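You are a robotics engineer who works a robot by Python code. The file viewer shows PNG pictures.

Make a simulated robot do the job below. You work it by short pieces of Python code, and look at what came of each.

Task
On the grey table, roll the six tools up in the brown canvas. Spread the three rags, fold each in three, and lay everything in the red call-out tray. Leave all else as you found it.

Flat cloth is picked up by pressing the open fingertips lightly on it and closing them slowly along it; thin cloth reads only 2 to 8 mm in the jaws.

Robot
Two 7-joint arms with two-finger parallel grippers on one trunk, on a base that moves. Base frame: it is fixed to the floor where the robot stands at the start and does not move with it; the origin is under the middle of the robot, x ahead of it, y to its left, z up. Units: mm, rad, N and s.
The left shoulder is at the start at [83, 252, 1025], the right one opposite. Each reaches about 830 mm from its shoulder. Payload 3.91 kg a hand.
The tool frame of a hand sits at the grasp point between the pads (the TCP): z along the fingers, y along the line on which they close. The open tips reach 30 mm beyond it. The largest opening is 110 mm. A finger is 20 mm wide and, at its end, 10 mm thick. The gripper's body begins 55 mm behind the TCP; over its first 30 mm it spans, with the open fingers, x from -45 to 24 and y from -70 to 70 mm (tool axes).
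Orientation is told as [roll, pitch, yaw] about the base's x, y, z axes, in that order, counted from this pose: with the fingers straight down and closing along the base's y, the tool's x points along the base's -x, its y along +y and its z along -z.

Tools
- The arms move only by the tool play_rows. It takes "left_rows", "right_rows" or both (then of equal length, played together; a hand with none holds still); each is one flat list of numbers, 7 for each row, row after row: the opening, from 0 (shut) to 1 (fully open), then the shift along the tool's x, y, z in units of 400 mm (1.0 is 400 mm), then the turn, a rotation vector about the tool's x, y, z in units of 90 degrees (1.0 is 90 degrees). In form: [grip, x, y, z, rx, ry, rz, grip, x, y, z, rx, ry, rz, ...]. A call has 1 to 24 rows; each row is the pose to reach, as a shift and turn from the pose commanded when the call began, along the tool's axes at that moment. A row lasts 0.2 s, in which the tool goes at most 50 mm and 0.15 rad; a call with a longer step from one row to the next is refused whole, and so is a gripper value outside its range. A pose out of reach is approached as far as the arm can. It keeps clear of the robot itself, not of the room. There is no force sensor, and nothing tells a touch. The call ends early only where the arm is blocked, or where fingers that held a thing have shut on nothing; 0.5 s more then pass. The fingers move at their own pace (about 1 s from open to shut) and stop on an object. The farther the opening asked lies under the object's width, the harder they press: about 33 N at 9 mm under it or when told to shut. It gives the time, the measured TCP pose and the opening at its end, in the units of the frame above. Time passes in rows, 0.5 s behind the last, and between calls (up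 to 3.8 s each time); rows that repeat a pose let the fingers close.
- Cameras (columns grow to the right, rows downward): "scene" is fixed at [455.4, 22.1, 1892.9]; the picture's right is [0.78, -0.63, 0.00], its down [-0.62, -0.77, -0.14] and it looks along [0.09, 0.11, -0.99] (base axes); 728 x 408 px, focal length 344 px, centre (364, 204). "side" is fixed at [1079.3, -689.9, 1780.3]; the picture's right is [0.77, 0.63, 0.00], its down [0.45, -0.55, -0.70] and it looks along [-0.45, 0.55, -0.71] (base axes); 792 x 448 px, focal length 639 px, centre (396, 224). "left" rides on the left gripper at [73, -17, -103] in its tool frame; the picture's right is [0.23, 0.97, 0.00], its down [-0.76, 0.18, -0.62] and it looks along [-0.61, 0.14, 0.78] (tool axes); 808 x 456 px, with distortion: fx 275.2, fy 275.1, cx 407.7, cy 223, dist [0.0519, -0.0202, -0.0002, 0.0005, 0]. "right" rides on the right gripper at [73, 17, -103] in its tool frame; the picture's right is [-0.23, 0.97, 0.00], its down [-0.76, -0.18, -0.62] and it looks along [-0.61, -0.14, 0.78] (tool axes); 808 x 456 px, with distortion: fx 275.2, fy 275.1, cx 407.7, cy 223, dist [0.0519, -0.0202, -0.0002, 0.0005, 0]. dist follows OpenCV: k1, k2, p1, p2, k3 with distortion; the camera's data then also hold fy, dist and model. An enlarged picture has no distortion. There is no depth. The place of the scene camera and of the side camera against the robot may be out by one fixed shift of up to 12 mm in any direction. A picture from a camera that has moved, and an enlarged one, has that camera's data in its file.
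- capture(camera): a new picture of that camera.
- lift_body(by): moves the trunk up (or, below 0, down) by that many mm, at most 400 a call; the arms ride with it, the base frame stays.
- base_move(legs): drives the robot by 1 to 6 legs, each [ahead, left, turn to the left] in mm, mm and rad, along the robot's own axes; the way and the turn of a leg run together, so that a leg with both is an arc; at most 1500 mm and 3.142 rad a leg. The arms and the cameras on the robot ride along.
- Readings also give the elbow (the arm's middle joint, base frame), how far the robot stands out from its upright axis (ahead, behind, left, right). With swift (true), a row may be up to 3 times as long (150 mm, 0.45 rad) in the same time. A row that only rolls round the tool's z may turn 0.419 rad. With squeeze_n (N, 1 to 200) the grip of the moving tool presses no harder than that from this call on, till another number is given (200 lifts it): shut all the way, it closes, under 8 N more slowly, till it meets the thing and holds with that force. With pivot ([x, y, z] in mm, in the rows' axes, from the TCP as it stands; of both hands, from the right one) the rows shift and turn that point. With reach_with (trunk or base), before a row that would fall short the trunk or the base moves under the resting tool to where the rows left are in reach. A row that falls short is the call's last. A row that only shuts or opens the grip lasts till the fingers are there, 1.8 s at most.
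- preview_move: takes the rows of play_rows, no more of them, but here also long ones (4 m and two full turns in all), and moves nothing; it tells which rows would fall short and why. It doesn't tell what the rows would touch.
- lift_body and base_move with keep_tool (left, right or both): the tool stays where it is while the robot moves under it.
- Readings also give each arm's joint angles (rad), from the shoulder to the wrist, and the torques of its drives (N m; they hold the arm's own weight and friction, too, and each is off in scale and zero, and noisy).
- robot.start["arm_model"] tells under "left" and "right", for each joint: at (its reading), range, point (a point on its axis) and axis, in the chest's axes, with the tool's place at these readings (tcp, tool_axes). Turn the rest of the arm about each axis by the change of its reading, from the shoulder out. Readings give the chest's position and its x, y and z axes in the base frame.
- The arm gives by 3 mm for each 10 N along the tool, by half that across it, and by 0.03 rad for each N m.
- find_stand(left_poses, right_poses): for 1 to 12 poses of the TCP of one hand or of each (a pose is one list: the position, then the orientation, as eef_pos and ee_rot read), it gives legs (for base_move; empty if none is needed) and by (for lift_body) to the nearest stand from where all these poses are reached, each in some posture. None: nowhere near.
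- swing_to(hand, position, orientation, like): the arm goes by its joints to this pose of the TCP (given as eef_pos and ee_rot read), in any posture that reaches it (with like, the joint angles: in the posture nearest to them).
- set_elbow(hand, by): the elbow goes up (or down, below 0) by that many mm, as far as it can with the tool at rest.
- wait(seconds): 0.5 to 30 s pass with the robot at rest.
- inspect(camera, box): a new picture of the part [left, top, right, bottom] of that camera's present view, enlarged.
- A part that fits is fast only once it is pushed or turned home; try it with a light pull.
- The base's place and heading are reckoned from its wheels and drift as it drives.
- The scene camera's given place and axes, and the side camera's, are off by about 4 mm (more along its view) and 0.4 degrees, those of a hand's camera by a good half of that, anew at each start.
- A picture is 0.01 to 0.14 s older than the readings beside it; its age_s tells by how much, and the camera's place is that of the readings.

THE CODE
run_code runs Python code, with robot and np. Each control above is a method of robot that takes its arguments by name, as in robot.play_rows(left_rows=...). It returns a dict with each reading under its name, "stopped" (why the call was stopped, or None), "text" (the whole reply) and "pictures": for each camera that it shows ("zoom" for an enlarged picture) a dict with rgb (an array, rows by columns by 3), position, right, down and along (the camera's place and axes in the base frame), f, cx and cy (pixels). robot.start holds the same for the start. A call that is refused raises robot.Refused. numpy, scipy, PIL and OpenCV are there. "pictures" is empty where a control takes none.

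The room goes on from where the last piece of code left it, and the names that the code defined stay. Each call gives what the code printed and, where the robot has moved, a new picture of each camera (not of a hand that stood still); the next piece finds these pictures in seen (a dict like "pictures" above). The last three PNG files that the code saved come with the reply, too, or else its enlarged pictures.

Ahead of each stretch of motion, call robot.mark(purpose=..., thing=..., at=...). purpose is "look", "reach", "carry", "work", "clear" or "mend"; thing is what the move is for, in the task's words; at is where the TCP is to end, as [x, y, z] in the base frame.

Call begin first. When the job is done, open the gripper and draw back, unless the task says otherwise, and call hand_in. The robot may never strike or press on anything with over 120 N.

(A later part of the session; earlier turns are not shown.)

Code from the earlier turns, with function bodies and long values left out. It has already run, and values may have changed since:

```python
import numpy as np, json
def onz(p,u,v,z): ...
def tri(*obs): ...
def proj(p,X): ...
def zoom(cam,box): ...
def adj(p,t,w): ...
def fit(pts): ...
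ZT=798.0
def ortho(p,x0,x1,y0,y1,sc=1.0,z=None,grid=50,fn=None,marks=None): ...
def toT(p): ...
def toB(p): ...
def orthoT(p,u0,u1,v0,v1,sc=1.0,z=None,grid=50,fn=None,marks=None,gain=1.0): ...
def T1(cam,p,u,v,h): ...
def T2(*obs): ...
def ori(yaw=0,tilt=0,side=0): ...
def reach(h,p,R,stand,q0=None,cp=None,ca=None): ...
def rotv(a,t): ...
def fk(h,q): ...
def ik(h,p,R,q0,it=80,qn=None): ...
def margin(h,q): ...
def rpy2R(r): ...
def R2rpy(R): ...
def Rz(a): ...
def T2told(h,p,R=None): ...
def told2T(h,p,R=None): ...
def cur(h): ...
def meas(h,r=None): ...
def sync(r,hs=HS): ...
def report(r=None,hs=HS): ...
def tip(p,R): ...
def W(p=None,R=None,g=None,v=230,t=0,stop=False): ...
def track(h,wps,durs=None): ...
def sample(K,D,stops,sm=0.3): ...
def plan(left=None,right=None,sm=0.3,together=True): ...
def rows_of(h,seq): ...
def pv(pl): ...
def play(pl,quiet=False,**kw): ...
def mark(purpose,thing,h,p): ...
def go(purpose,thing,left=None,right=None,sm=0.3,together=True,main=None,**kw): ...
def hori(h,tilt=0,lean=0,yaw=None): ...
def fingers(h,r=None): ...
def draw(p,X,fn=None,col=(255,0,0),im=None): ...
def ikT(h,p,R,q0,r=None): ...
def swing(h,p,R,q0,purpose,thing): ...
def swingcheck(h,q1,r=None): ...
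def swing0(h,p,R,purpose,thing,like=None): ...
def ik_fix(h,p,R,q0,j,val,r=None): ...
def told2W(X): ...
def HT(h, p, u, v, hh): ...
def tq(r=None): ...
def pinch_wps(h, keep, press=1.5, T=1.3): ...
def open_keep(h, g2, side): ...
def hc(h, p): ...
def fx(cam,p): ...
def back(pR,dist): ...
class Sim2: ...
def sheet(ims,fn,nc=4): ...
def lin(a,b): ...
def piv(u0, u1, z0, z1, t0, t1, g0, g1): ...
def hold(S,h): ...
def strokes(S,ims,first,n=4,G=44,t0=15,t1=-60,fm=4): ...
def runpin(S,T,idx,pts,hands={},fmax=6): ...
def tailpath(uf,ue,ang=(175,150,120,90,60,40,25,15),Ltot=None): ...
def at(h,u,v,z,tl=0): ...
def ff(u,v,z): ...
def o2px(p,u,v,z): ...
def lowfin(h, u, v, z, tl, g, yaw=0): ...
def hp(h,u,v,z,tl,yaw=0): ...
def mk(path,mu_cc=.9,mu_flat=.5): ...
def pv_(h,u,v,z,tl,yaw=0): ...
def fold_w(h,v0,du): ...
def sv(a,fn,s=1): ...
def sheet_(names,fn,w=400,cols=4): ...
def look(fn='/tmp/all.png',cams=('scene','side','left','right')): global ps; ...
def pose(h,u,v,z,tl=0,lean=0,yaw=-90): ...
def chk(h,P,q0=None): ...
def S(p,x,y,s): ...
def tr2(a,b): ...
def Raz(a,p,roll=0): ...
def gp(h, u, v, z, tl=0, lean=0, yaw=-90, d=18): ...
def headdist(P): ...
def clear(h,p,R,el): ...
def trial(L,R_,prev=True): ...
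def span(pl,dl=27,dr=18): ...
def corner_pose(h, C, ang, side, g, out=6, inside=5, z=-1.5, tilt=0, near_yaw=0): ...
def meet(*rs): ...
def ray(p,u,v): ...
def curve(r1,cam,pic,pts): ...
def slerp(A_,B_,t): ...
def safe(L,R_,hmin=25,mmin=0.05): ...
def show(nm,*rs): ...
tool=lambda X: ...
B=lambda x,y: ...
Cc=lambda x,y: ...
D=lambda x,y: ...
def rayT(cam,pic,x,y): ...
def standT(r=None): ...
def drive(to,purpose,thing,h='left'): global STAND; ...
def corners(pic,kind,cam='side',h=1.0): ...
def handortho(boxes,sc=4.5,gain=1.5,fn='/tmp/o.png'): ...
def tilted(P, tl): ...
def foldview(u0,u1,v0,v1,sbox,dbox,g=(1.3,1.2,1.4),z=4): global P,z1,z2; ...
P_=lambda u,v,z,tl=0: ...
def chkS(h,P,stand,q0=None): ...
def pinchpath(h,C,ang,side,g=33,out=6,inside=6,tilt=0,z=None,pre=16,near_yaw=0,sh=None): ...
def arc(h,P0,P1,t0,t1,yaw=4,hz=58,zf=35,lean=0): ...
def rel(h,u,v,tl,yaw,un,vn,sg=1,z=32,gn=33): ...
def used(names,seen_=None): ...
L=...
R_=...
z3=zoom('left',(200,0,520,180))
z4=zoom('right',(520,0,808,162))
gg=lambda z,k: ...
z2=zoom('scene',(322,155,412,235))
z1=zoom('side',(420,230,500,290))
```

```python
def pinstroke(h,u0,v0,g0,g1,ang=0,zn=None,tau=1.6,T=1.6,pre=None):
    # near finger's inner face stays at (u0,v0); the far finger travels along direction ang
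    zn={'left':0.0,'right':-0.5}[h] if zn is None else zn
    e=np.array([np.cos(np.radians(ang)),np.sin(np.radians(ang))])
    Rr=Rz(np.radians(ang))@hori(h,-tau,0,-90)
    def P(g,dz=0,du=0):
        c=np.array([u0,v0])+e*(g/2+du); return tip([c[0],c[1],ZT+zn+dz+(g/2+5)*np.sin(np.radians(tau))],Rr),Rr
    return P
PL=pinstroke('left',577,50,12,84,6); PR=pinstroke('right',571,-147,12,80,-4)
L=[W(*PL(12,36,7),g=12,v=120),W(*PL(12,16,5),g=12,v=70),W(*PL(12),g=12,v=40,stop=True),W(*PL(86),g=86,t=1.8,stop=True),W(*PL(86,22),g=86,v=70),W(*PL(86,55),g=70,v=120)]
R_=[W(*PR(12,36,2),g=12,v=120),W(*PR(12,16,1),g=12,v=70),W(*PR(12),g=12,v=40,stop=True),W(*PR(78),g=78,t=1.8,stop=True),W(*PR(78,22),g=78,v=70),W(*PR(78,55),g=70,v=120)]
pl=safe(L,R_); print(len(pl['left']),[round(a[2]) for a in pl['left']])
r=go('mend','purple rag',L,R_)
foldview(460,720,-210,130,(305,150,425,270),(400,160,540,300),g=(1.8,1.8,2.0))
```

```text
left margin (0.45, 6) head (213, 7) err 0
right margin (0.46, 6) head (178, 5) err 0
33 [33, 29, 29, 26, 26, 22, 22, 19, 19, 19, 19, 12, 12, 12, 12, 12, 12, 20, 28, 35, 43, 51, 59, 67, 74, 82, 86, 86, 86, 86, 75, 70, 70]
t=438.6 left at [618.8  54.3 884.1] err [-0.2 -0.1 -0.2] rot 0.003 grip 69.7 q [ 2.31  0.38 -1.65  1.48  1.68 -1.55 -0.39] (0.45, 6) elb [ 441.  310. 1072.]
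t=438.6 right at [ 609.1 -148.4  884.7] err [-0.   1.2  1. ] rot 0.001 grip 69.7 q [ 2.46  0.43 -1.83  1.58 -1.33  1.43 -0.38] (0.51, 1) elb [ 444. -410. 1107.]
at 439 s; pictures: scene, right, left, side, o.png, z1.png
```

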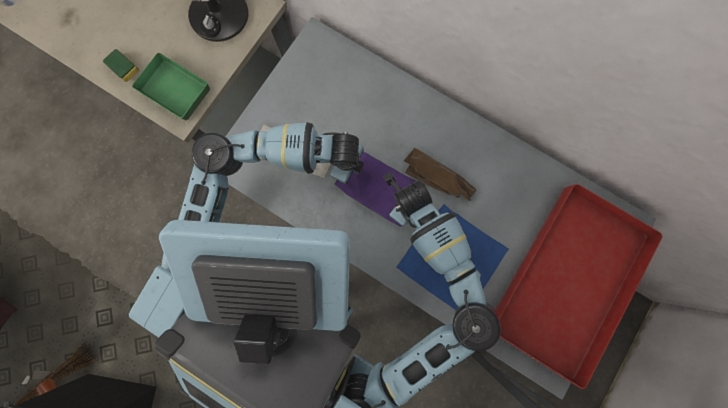

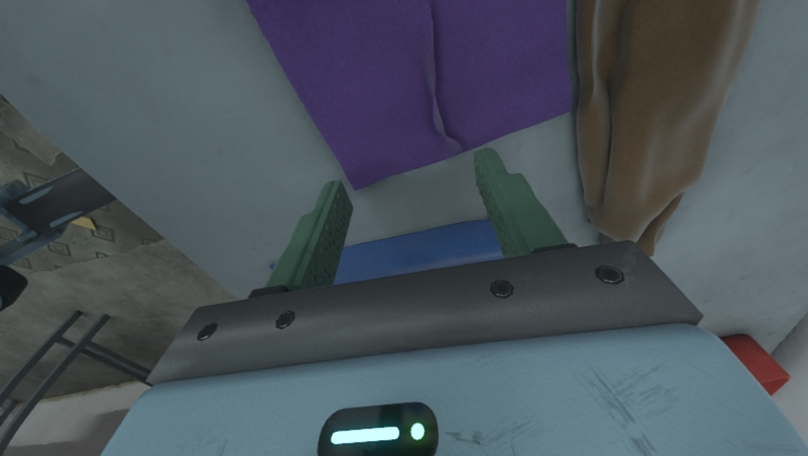

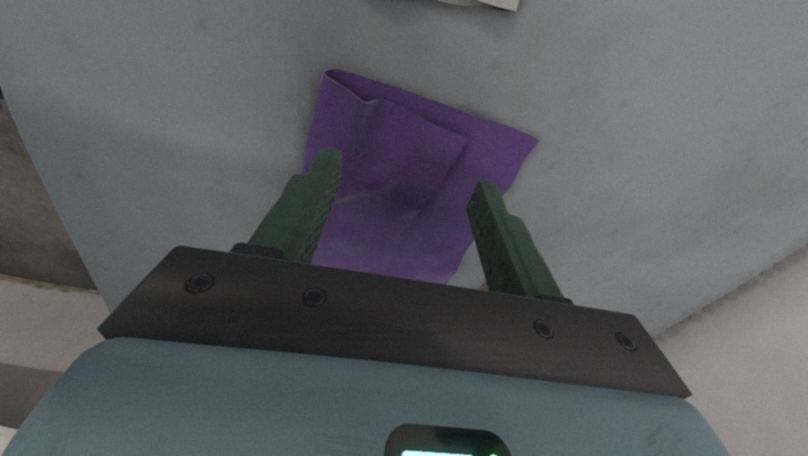

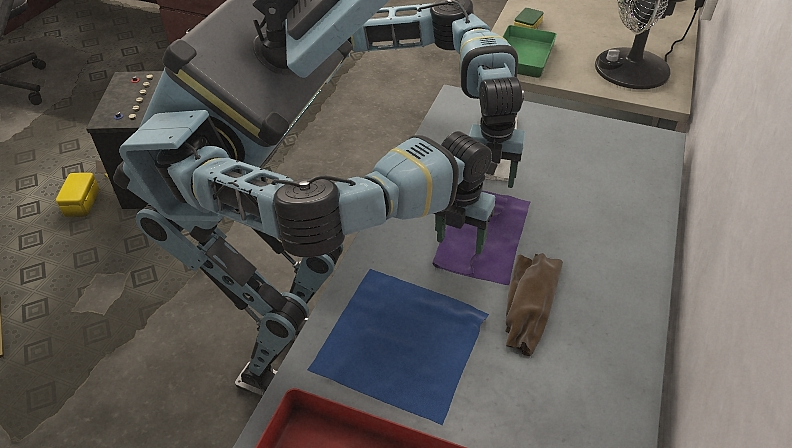

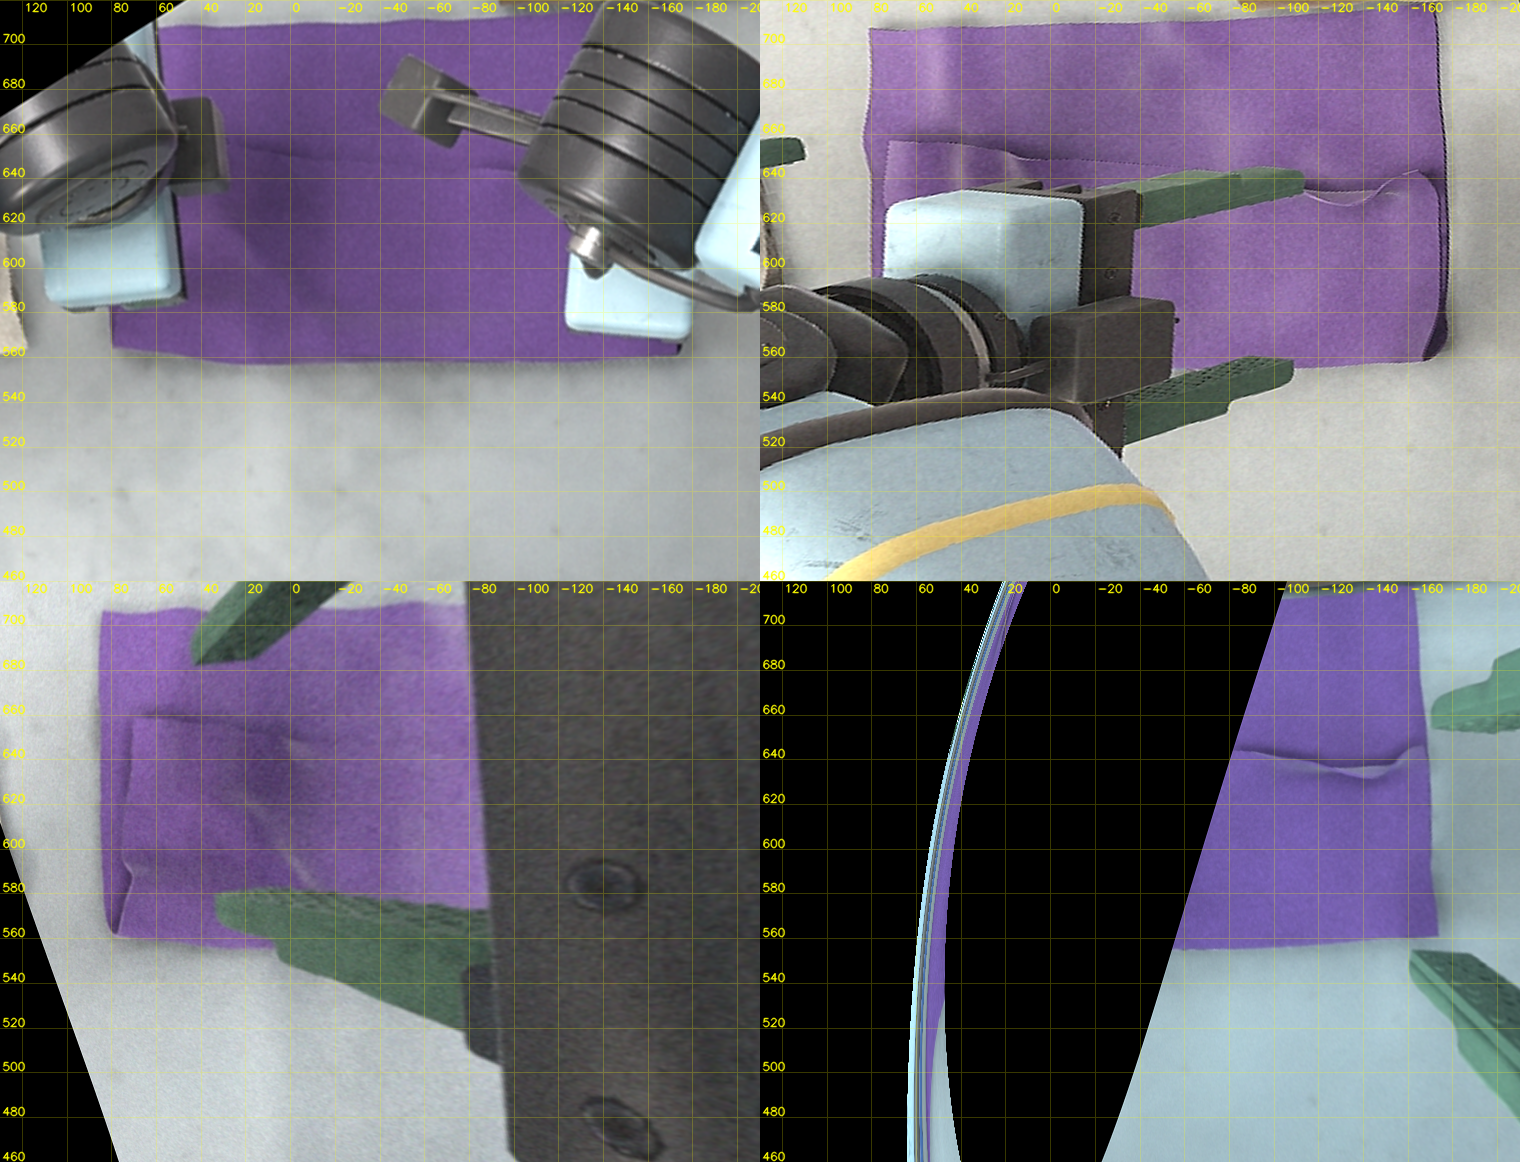

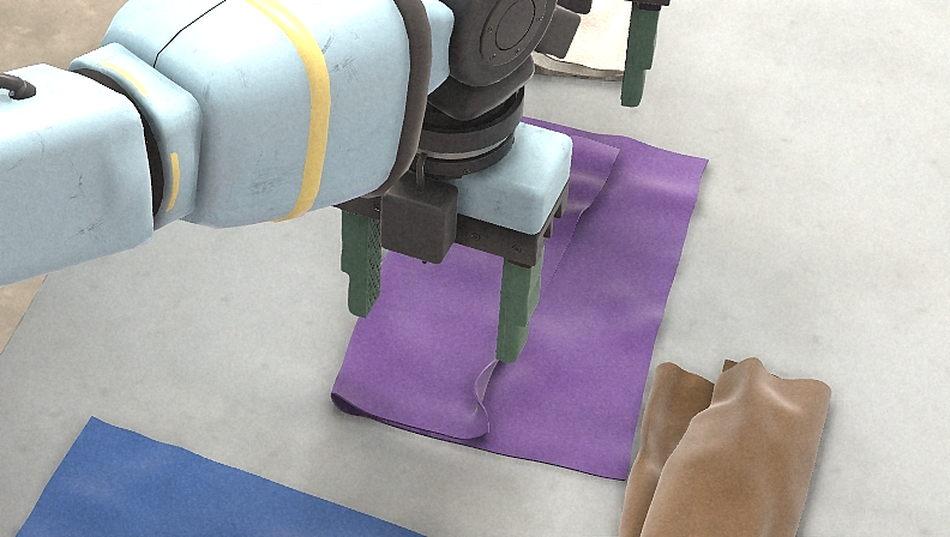

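```python
def spreadP(h,uf,v,g,z,tl=0.8): return pose(h,uf-g/2,v,z,tl,0,-90)
L=[W(*spreadP('left',679,52,70,16),g=70,v=110),W(*spreadP('left',679,52,70,0.3),g=70,v=40,stop=True),W(*spreadP('left',654,52,96,0.3),g=96,t=1.2,stop=True),W(*spreadP('left',654,52,96,20),g=96,v=70),W(*pose('left',655,56,58,0,0,-45),g=60,v=110),W(*pose('left',664,58,56,0,0,0),g=33,v=110)]
R_=[W(*spreadP('right',672,-146,70,16),g=70,v=110),W(*spreadP('right',672,-146,70,-0.5),g=70,v=40,stop=True),W(*spreadP('right',643,-146,80,-0.5),g=80,t=1.2,stop=True),W(*spreadP('right',643,-146,80,20),g=80,v=70),W(*pose('right',650,-146,62,0,0,-45),g=55,v=110),W(*pose('right',666,-146,58,0,0,0),g=33,v=110)]
pl=safe(L,R_); print(len(pl['left']),[round(a[2]) for a in pl['right']])
r=go('mend','purple rag',L,R_)
foldview(460,720,-210,130,(305,150,425,270),(400,160,540,300),g=(1.8,1.8,2.0))
```

```text
left margin (0.45, 6) head (215, 7) err 0
right margin (0.46, 6) head (187, 5) err 0
29 [70, 70, 70, 70, 70, 70, 70, 70, 75, 75, 75, 75, 80, 80, 80, 80, 74, 70, 66, 61, 57, 53, 50, 46, 42, 39, 39, 33, 33]
t=445.2 left at [664.1  57.7 884. ] err [ 0.1 -0.3  0. ] rot 0.006 grip 33.2 q [ 2.32  0.29 -1.68  1.21  1.73 -1.56  0.9 ] (0.45, 6) elb [ 450.  278. 1073.]
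t=445.2 right at [ 666.3 -144.7  887. ] err [0.3 1.3 1. ] rot 0.005 grip 33.4 q [ 2.35  0.32 -1.71  1.26 -1.39  1.54 -2.2 ] (0.46, 6) elb [ 460. -375. 1078.]
at 445 s; pictures: scene, right, left, side, o.png, z1.png
```

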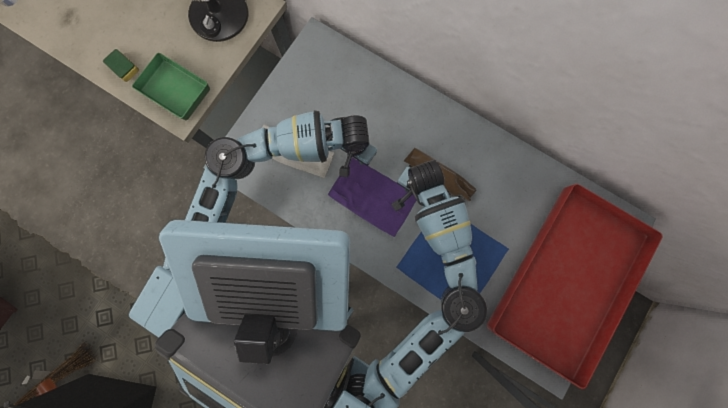

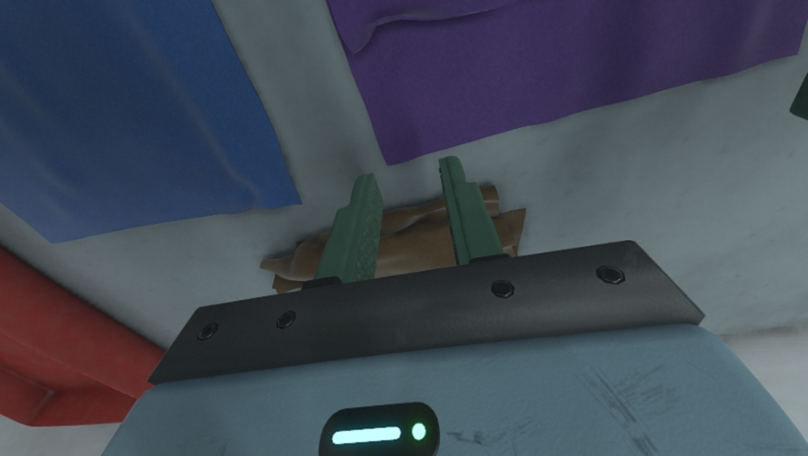

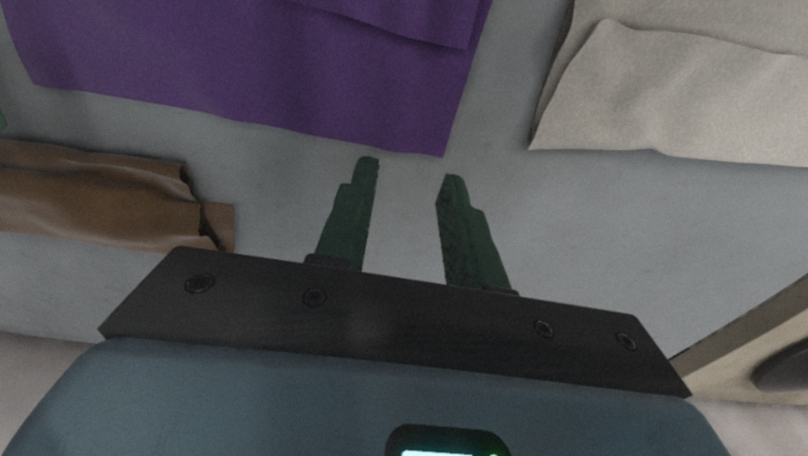

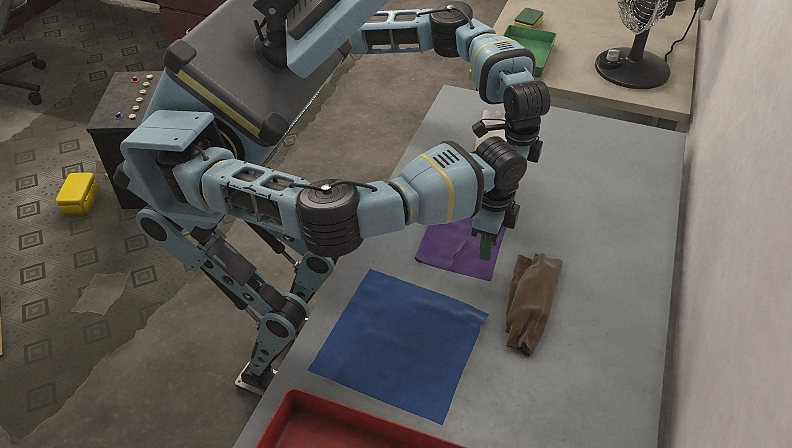

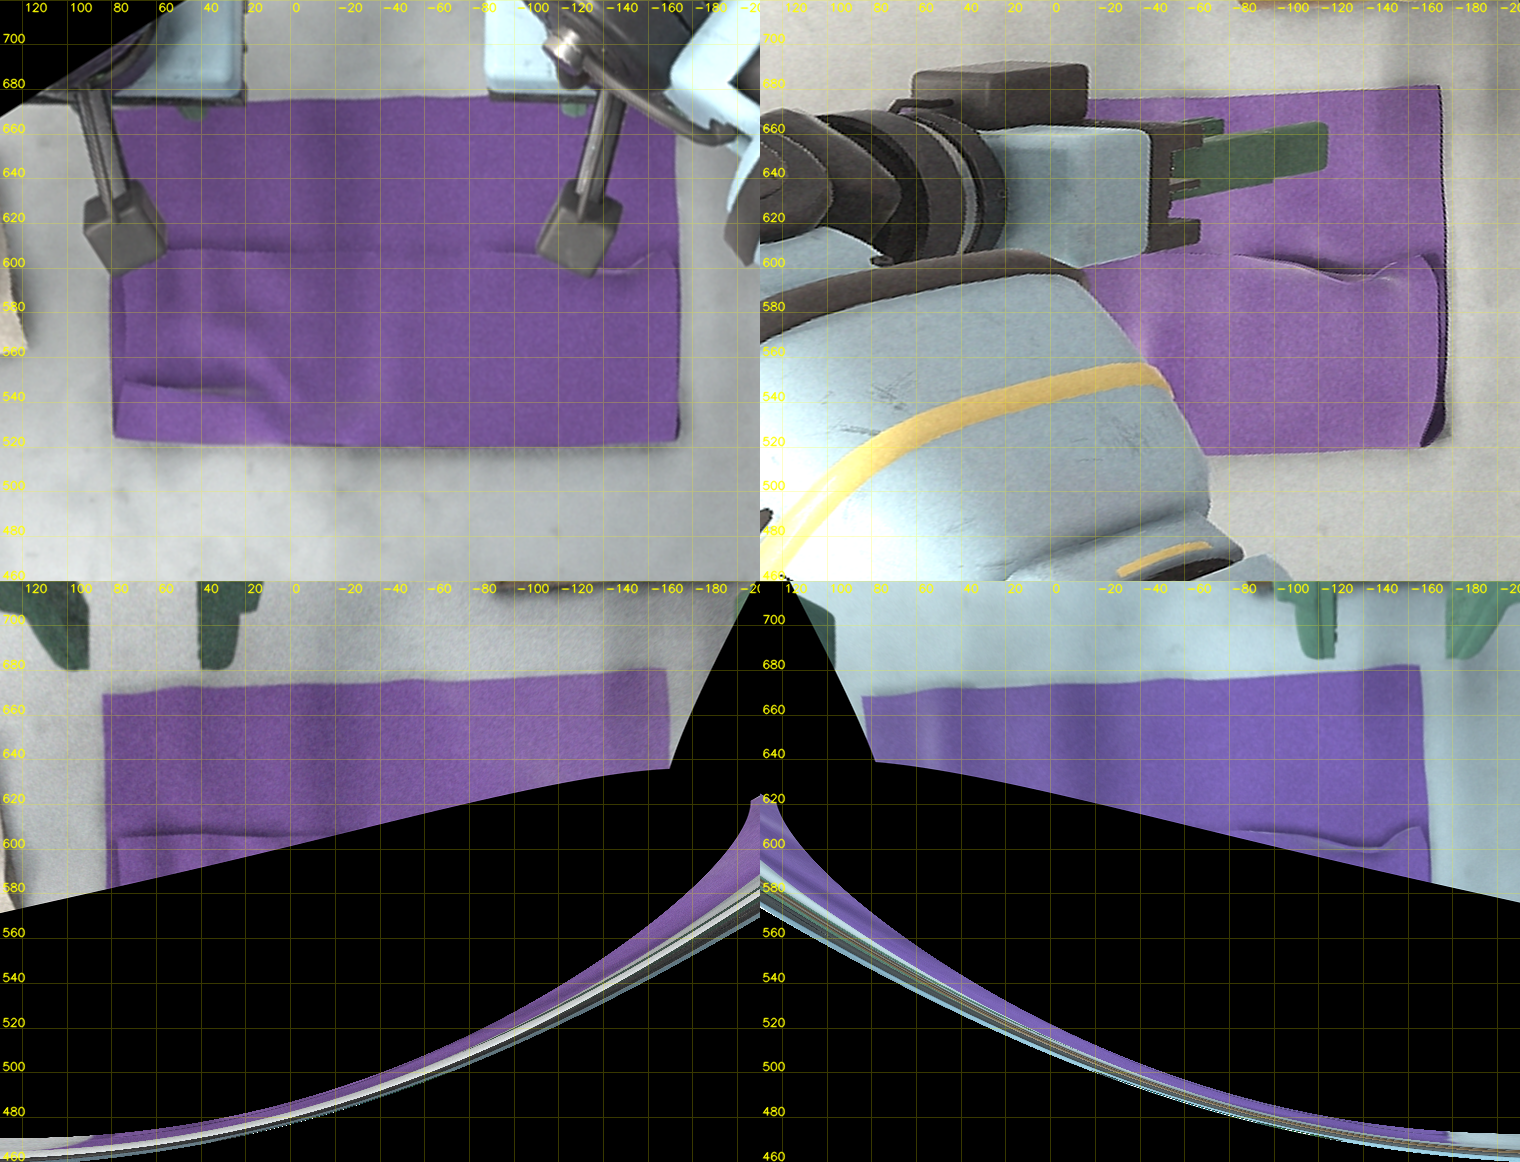

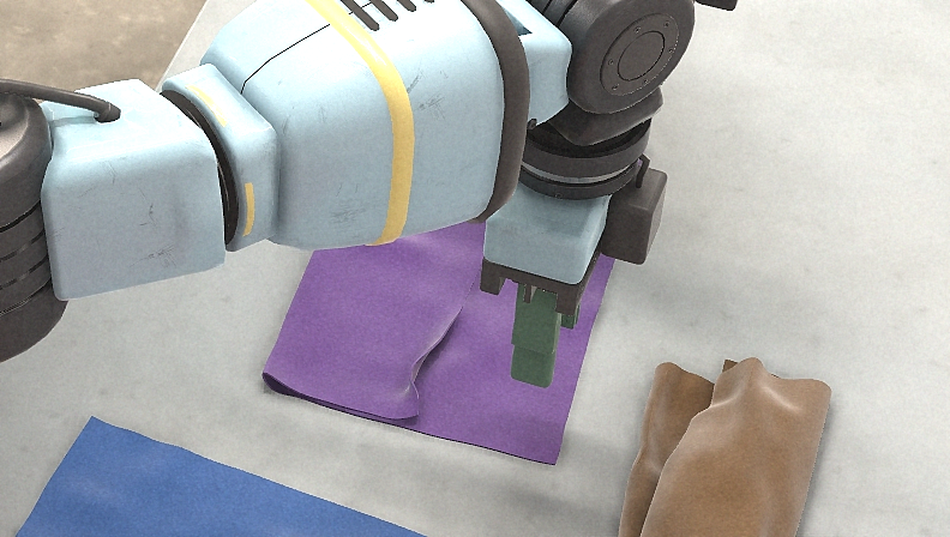

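```python
L,pL=pinchpath('left',(670,85),-87,-1,inside=8,tilt=8,z=-0.8); R_,pR=pinchpath('right',(683,-168),93,1,inside=8,tilt=8,z=-2.0)
print(pL[0],pR[0],pL[1][:,2],pR[1][:,2]); safe(L,R_)
r=go('reach','purple rag',L,R_,squeeze_n=30)
foldview(460,720,-210,130,(305,150,425,270),(400,160,540,300),g=(1.8,1.8,2.0))
```

```text
[663.84  49.59 797.9 ] [ 673.18 -133.43  796.7 ] [-0.14 -0.02 -0.99] [-0.14  0.   -0.99]
left margin (0.42, 6) head (220, 7) err 0
right margin (0.42, 6) head (196, 7) err 0
t=448.8 left at [667.5  50.3 829.5] err [-0.5  0.3  2.4] rot 0.006 grip 2.3 q [ 2.22  0.2  -1.7   1.02  1.78 -1.57  0.84] (0.44, 6) elb [ 457.  251. 1039.]
t=448.8 right at [ 677.3 -132.   827.4] err [-0.1  1.4  1.5] rot 0.004 grip 0.0 q [ 2.22  0.2  -1.71  1.   -1.35  1.58 -2.39] (0.42, 6) elb [ 471. -334. 1037.]
at 449 s; pictures: scene, right, left, side, o.png, z1.png
```

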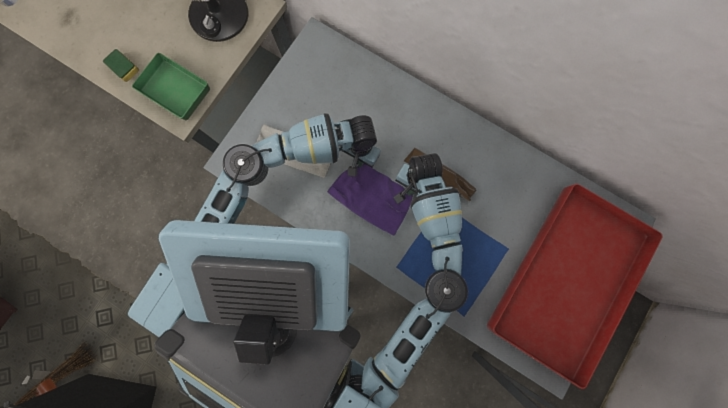

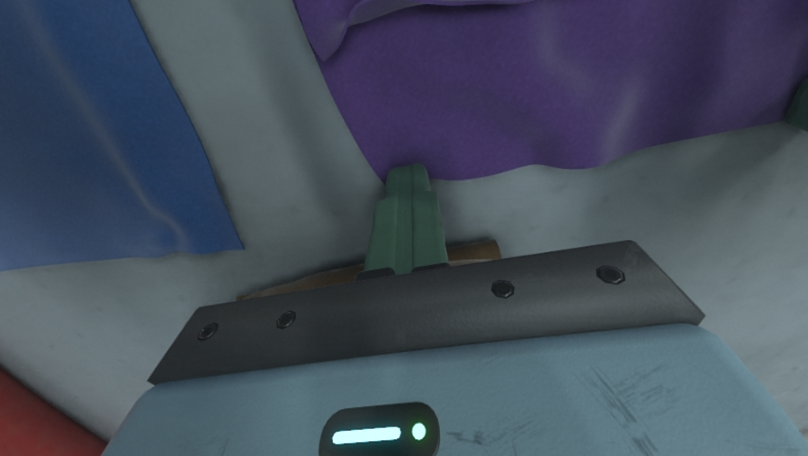

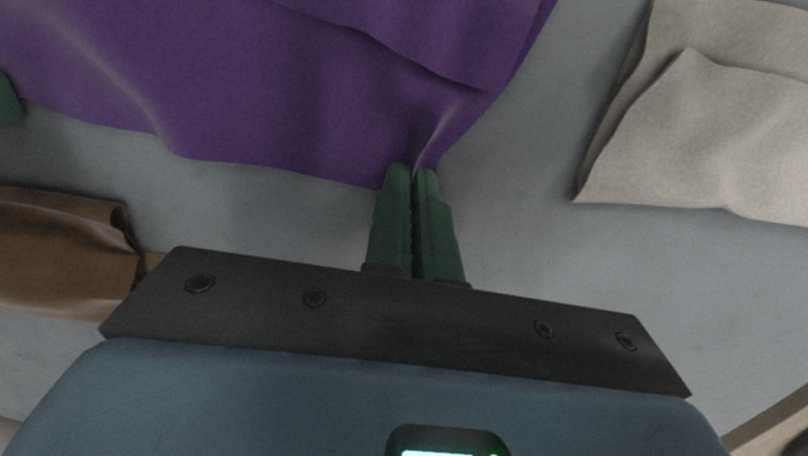

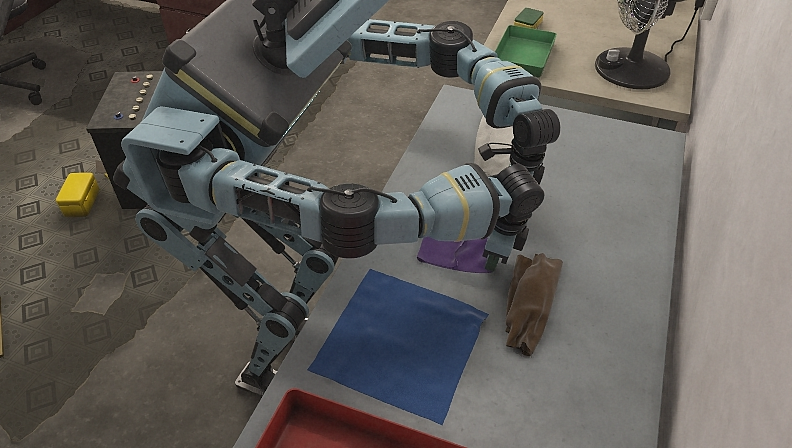

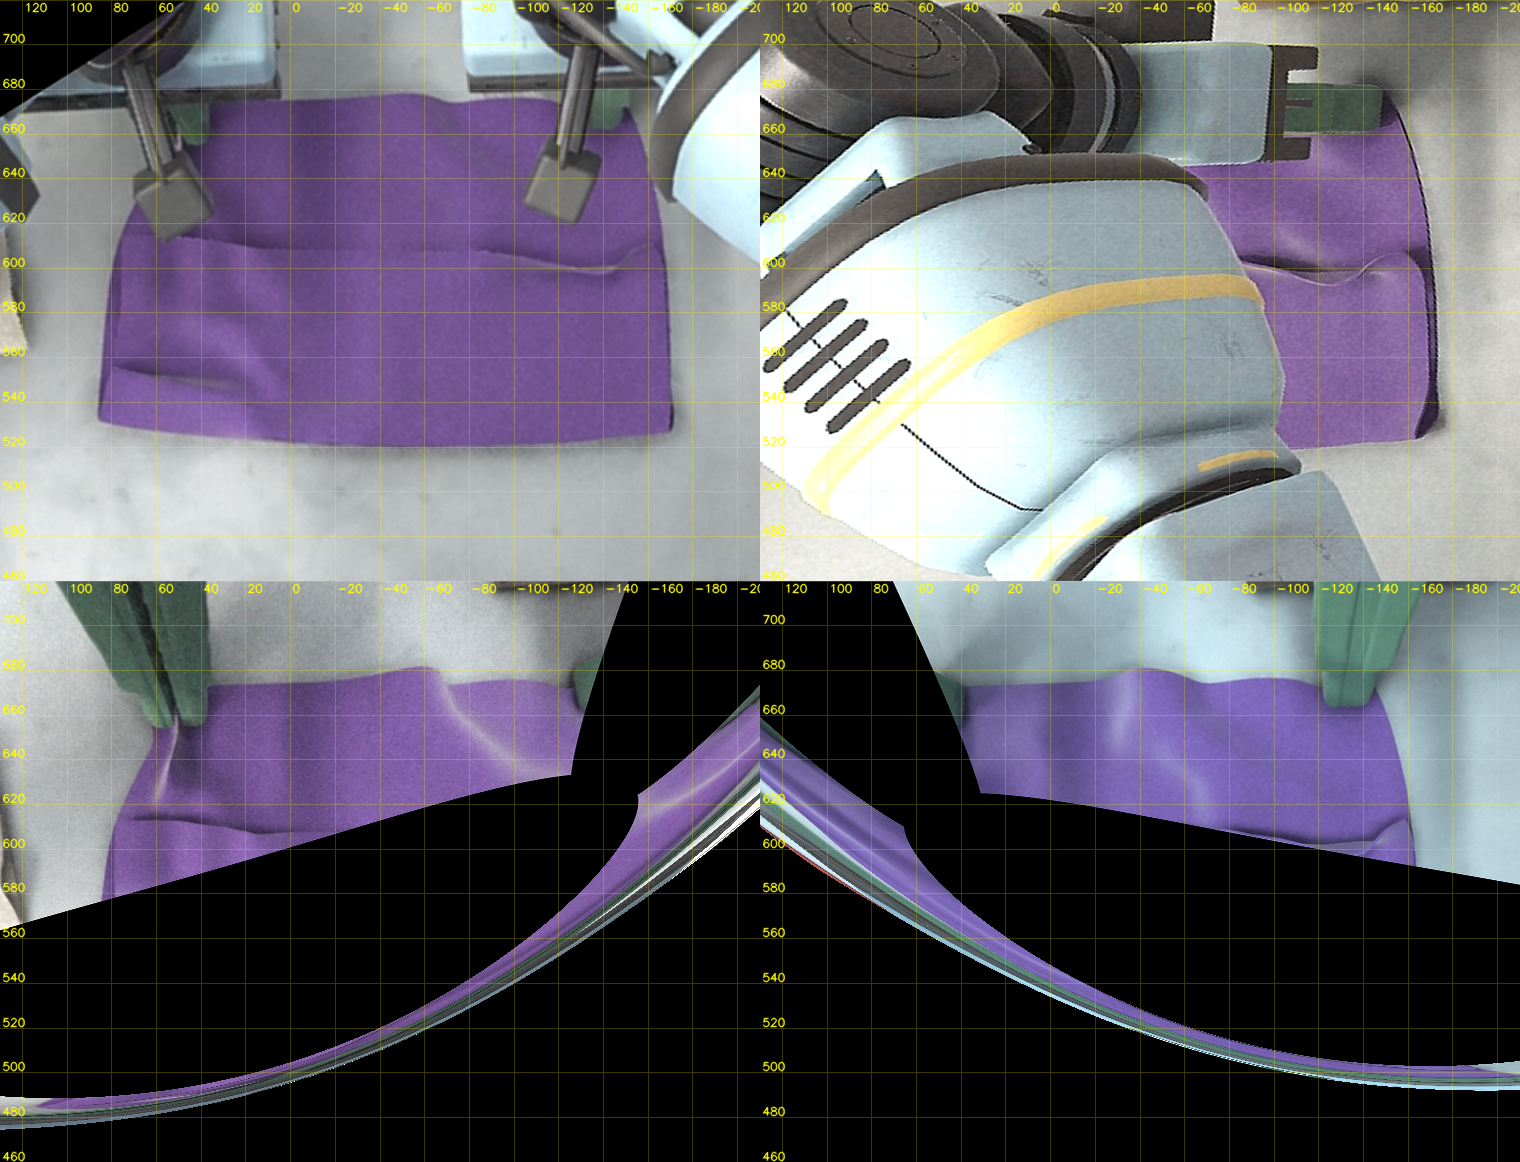

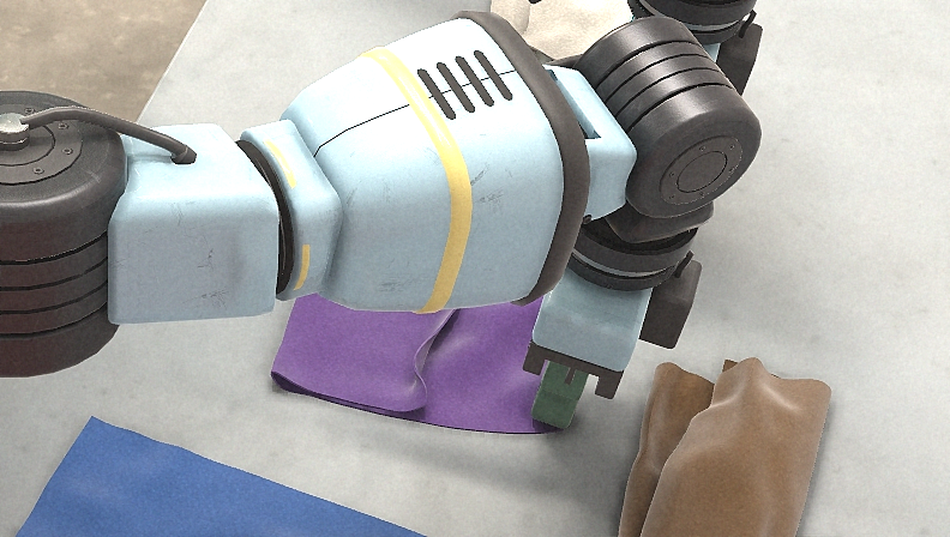

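```python
def cpose(h,Cn,ang,side,g,out,inside,z,lean,tilt):
    p,R,e=corner_pose(h,Cn,ang,side,g,out,inside,z,lean,0)
    if tilt: p,R=tilted((p,R),tilt)
    return p,R,e
p1,Ra,e=cpose('right',(683,-168),93,1,33,6,8,-2.5,0.5,8)
p2,Rb,e=cpose('right',(683,-168),93,1,33,6,8,-3.6,-1.3,8)
R_=[W(p1,Ra,33,t=1.0,stop=True),W(p2,Rb,33,t=0.4,stop=True),W(p2+e*12.5+[0,0,-0.4],Rb,0,t=1.4,stop=True)]
safe(None,R_)
r=go('mend','purple rag',None,R_,squeeze_n=30)
```

```text
right margin (0.43, 6) head (192, 7) err 0
t=453.6 right at [ 677.4 -132.2  827.1] err [0.1 0.4 2.7] rot 0.006 grip 0.0 q [ 2.23  0.18 -1.72  0.99 -1.36  1.6  -2.38] (0.41, 6) elb [ 471. -330. 1038.]
at 454 s; pictures: scene, side
```

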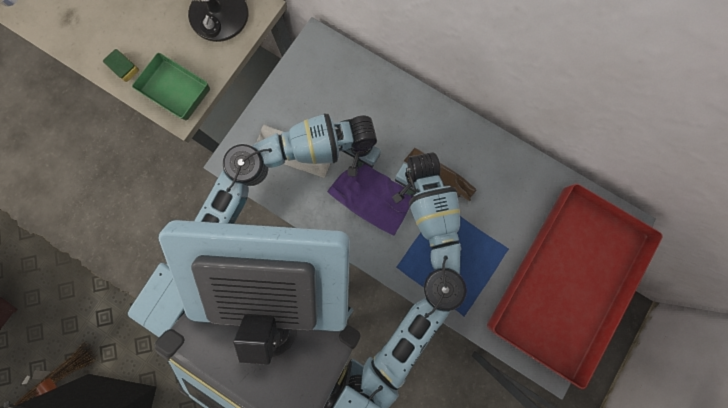

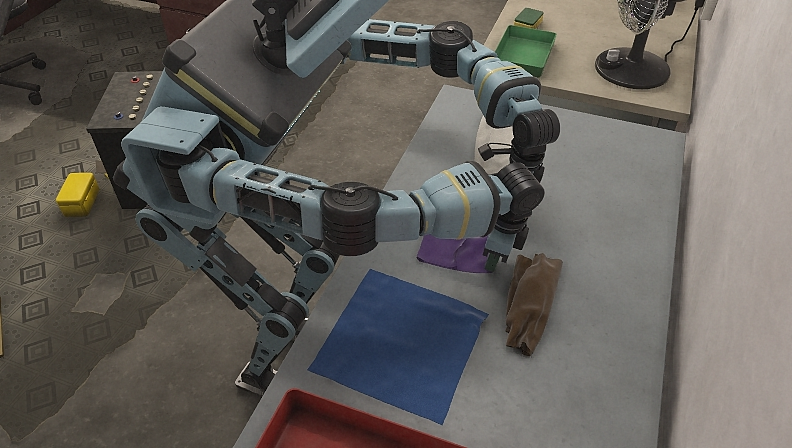

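```python
z4=zoom('right',(280,70,540,230)); sv(gg(z4,2.2),'/tmp/z3.png',1.4)
z1=zoom('side',(450,240,520,290)); sv(gg(z1,1.8),'/tmp/z1.png',1.4)
handortho({'left':(640,-70),'right':(650,-120)},gain=2.2)
```

```text
at 454 s; pictures: z3.png, z1.png, o.png
```

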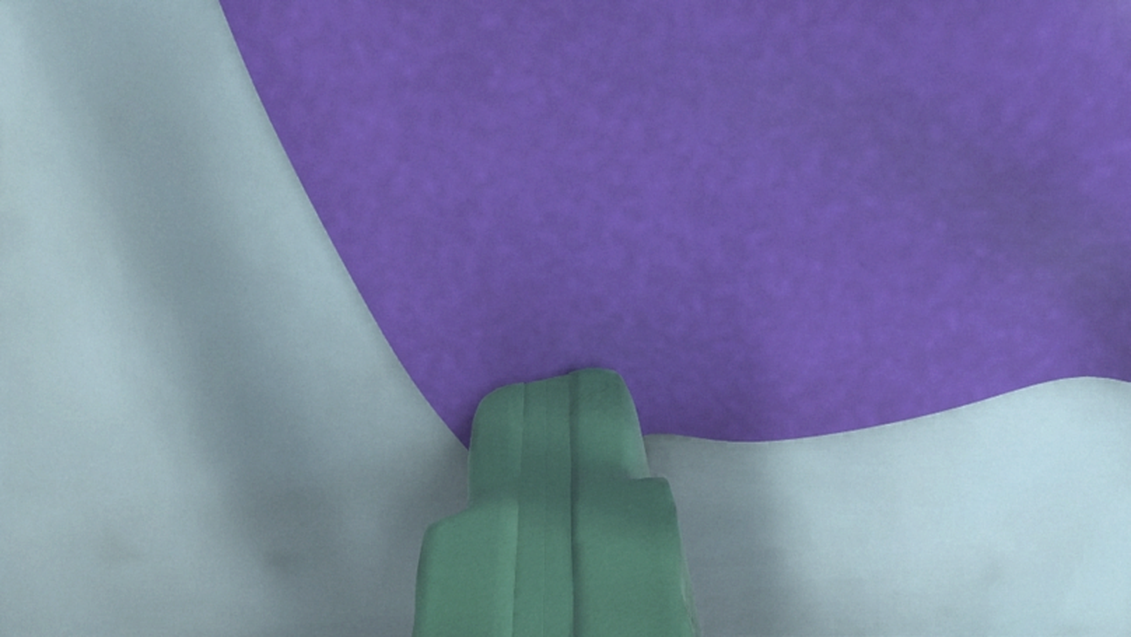

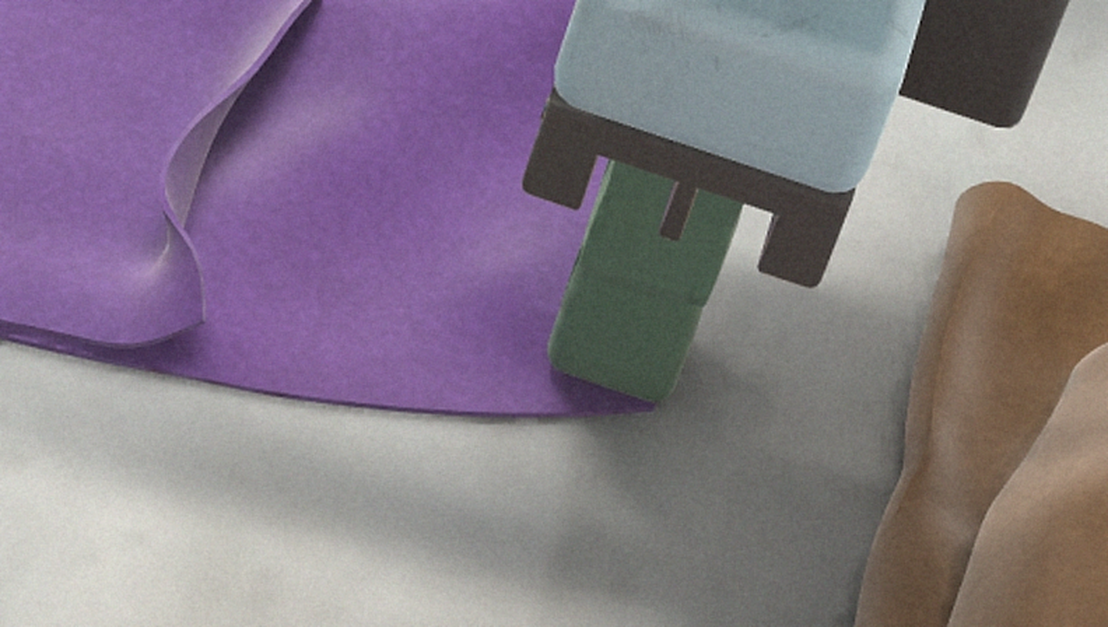

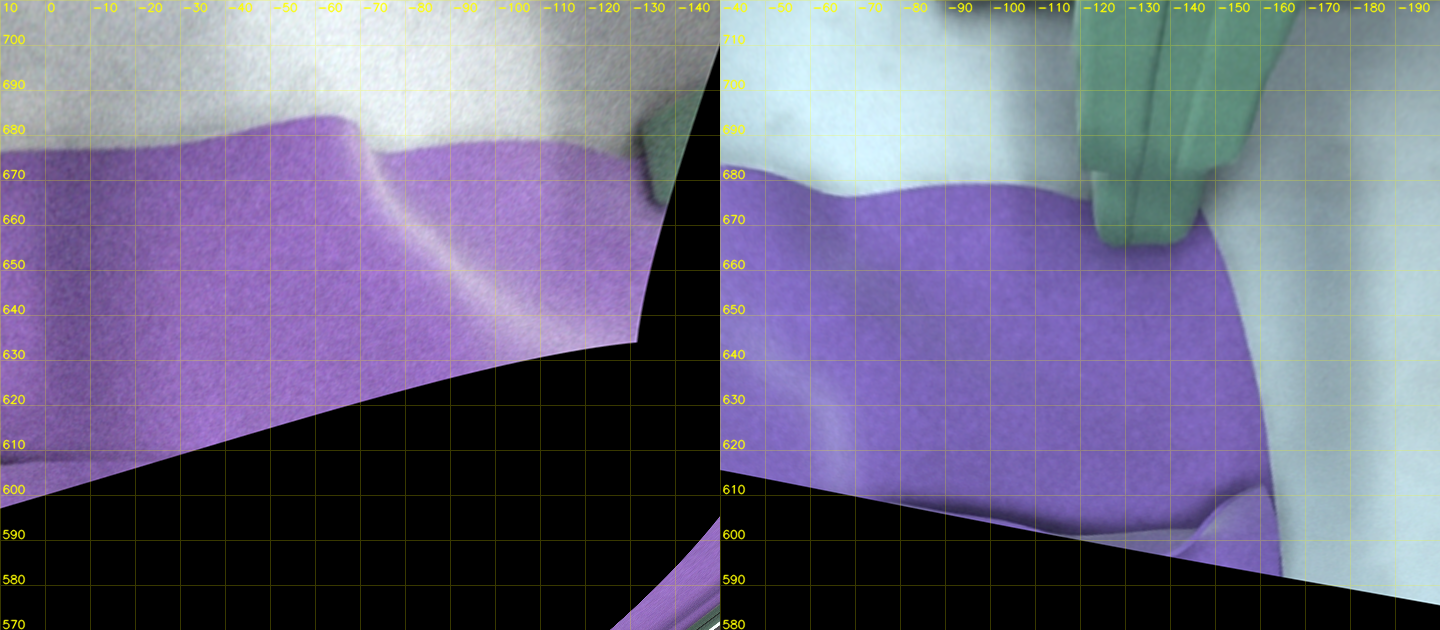

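```python
p1,Ra,e=cpose('right',(683,-168),93,1,33,6,8,-2.5,0.5,8)
p2,Rb,e=cpose('right',(683,-168),94,1,34,6,13,-2.8,0,0)
R_=[W(p1,Ra,34,t=1.0,stop=True),W(p1+[-1,0,8],Ra,34,v=50),W(p2+[0,0,8],Rb,34,v=50),W(p2,Rb,34,v=40,stop=True),W(p2+e*13+[0,0,-0.4],Rb,0,t=1.4,stop=True)]
safe(None,R_)
r=go('mend','purple rag',None,R_,squeeze_n=30)
pR=(p2+e*13+30*Rb[:,2],Rb,e); print(pR[0])
foldview(460,720,-210,130,(305,150,425,270),(400,160,540,300),g=(1.8,1.8,2.0))
```

```text
right margin (0.42, 6) head (193, 7) err 0
t=458.1 right at [ 667.8 -131.9  827.3] err [0.3 1.1 2.5] rot 0.003 grip 2.3 q [ 2.26  0.29 -1.75  1.24 -1.43  1.45 -2.26] (0.56, 6) elb [ 466. -364. 1049.]
[ 667.52 -132.99  795.2 ]
at 458 s; pictures: scene, right, side, o.png, z1.png
```

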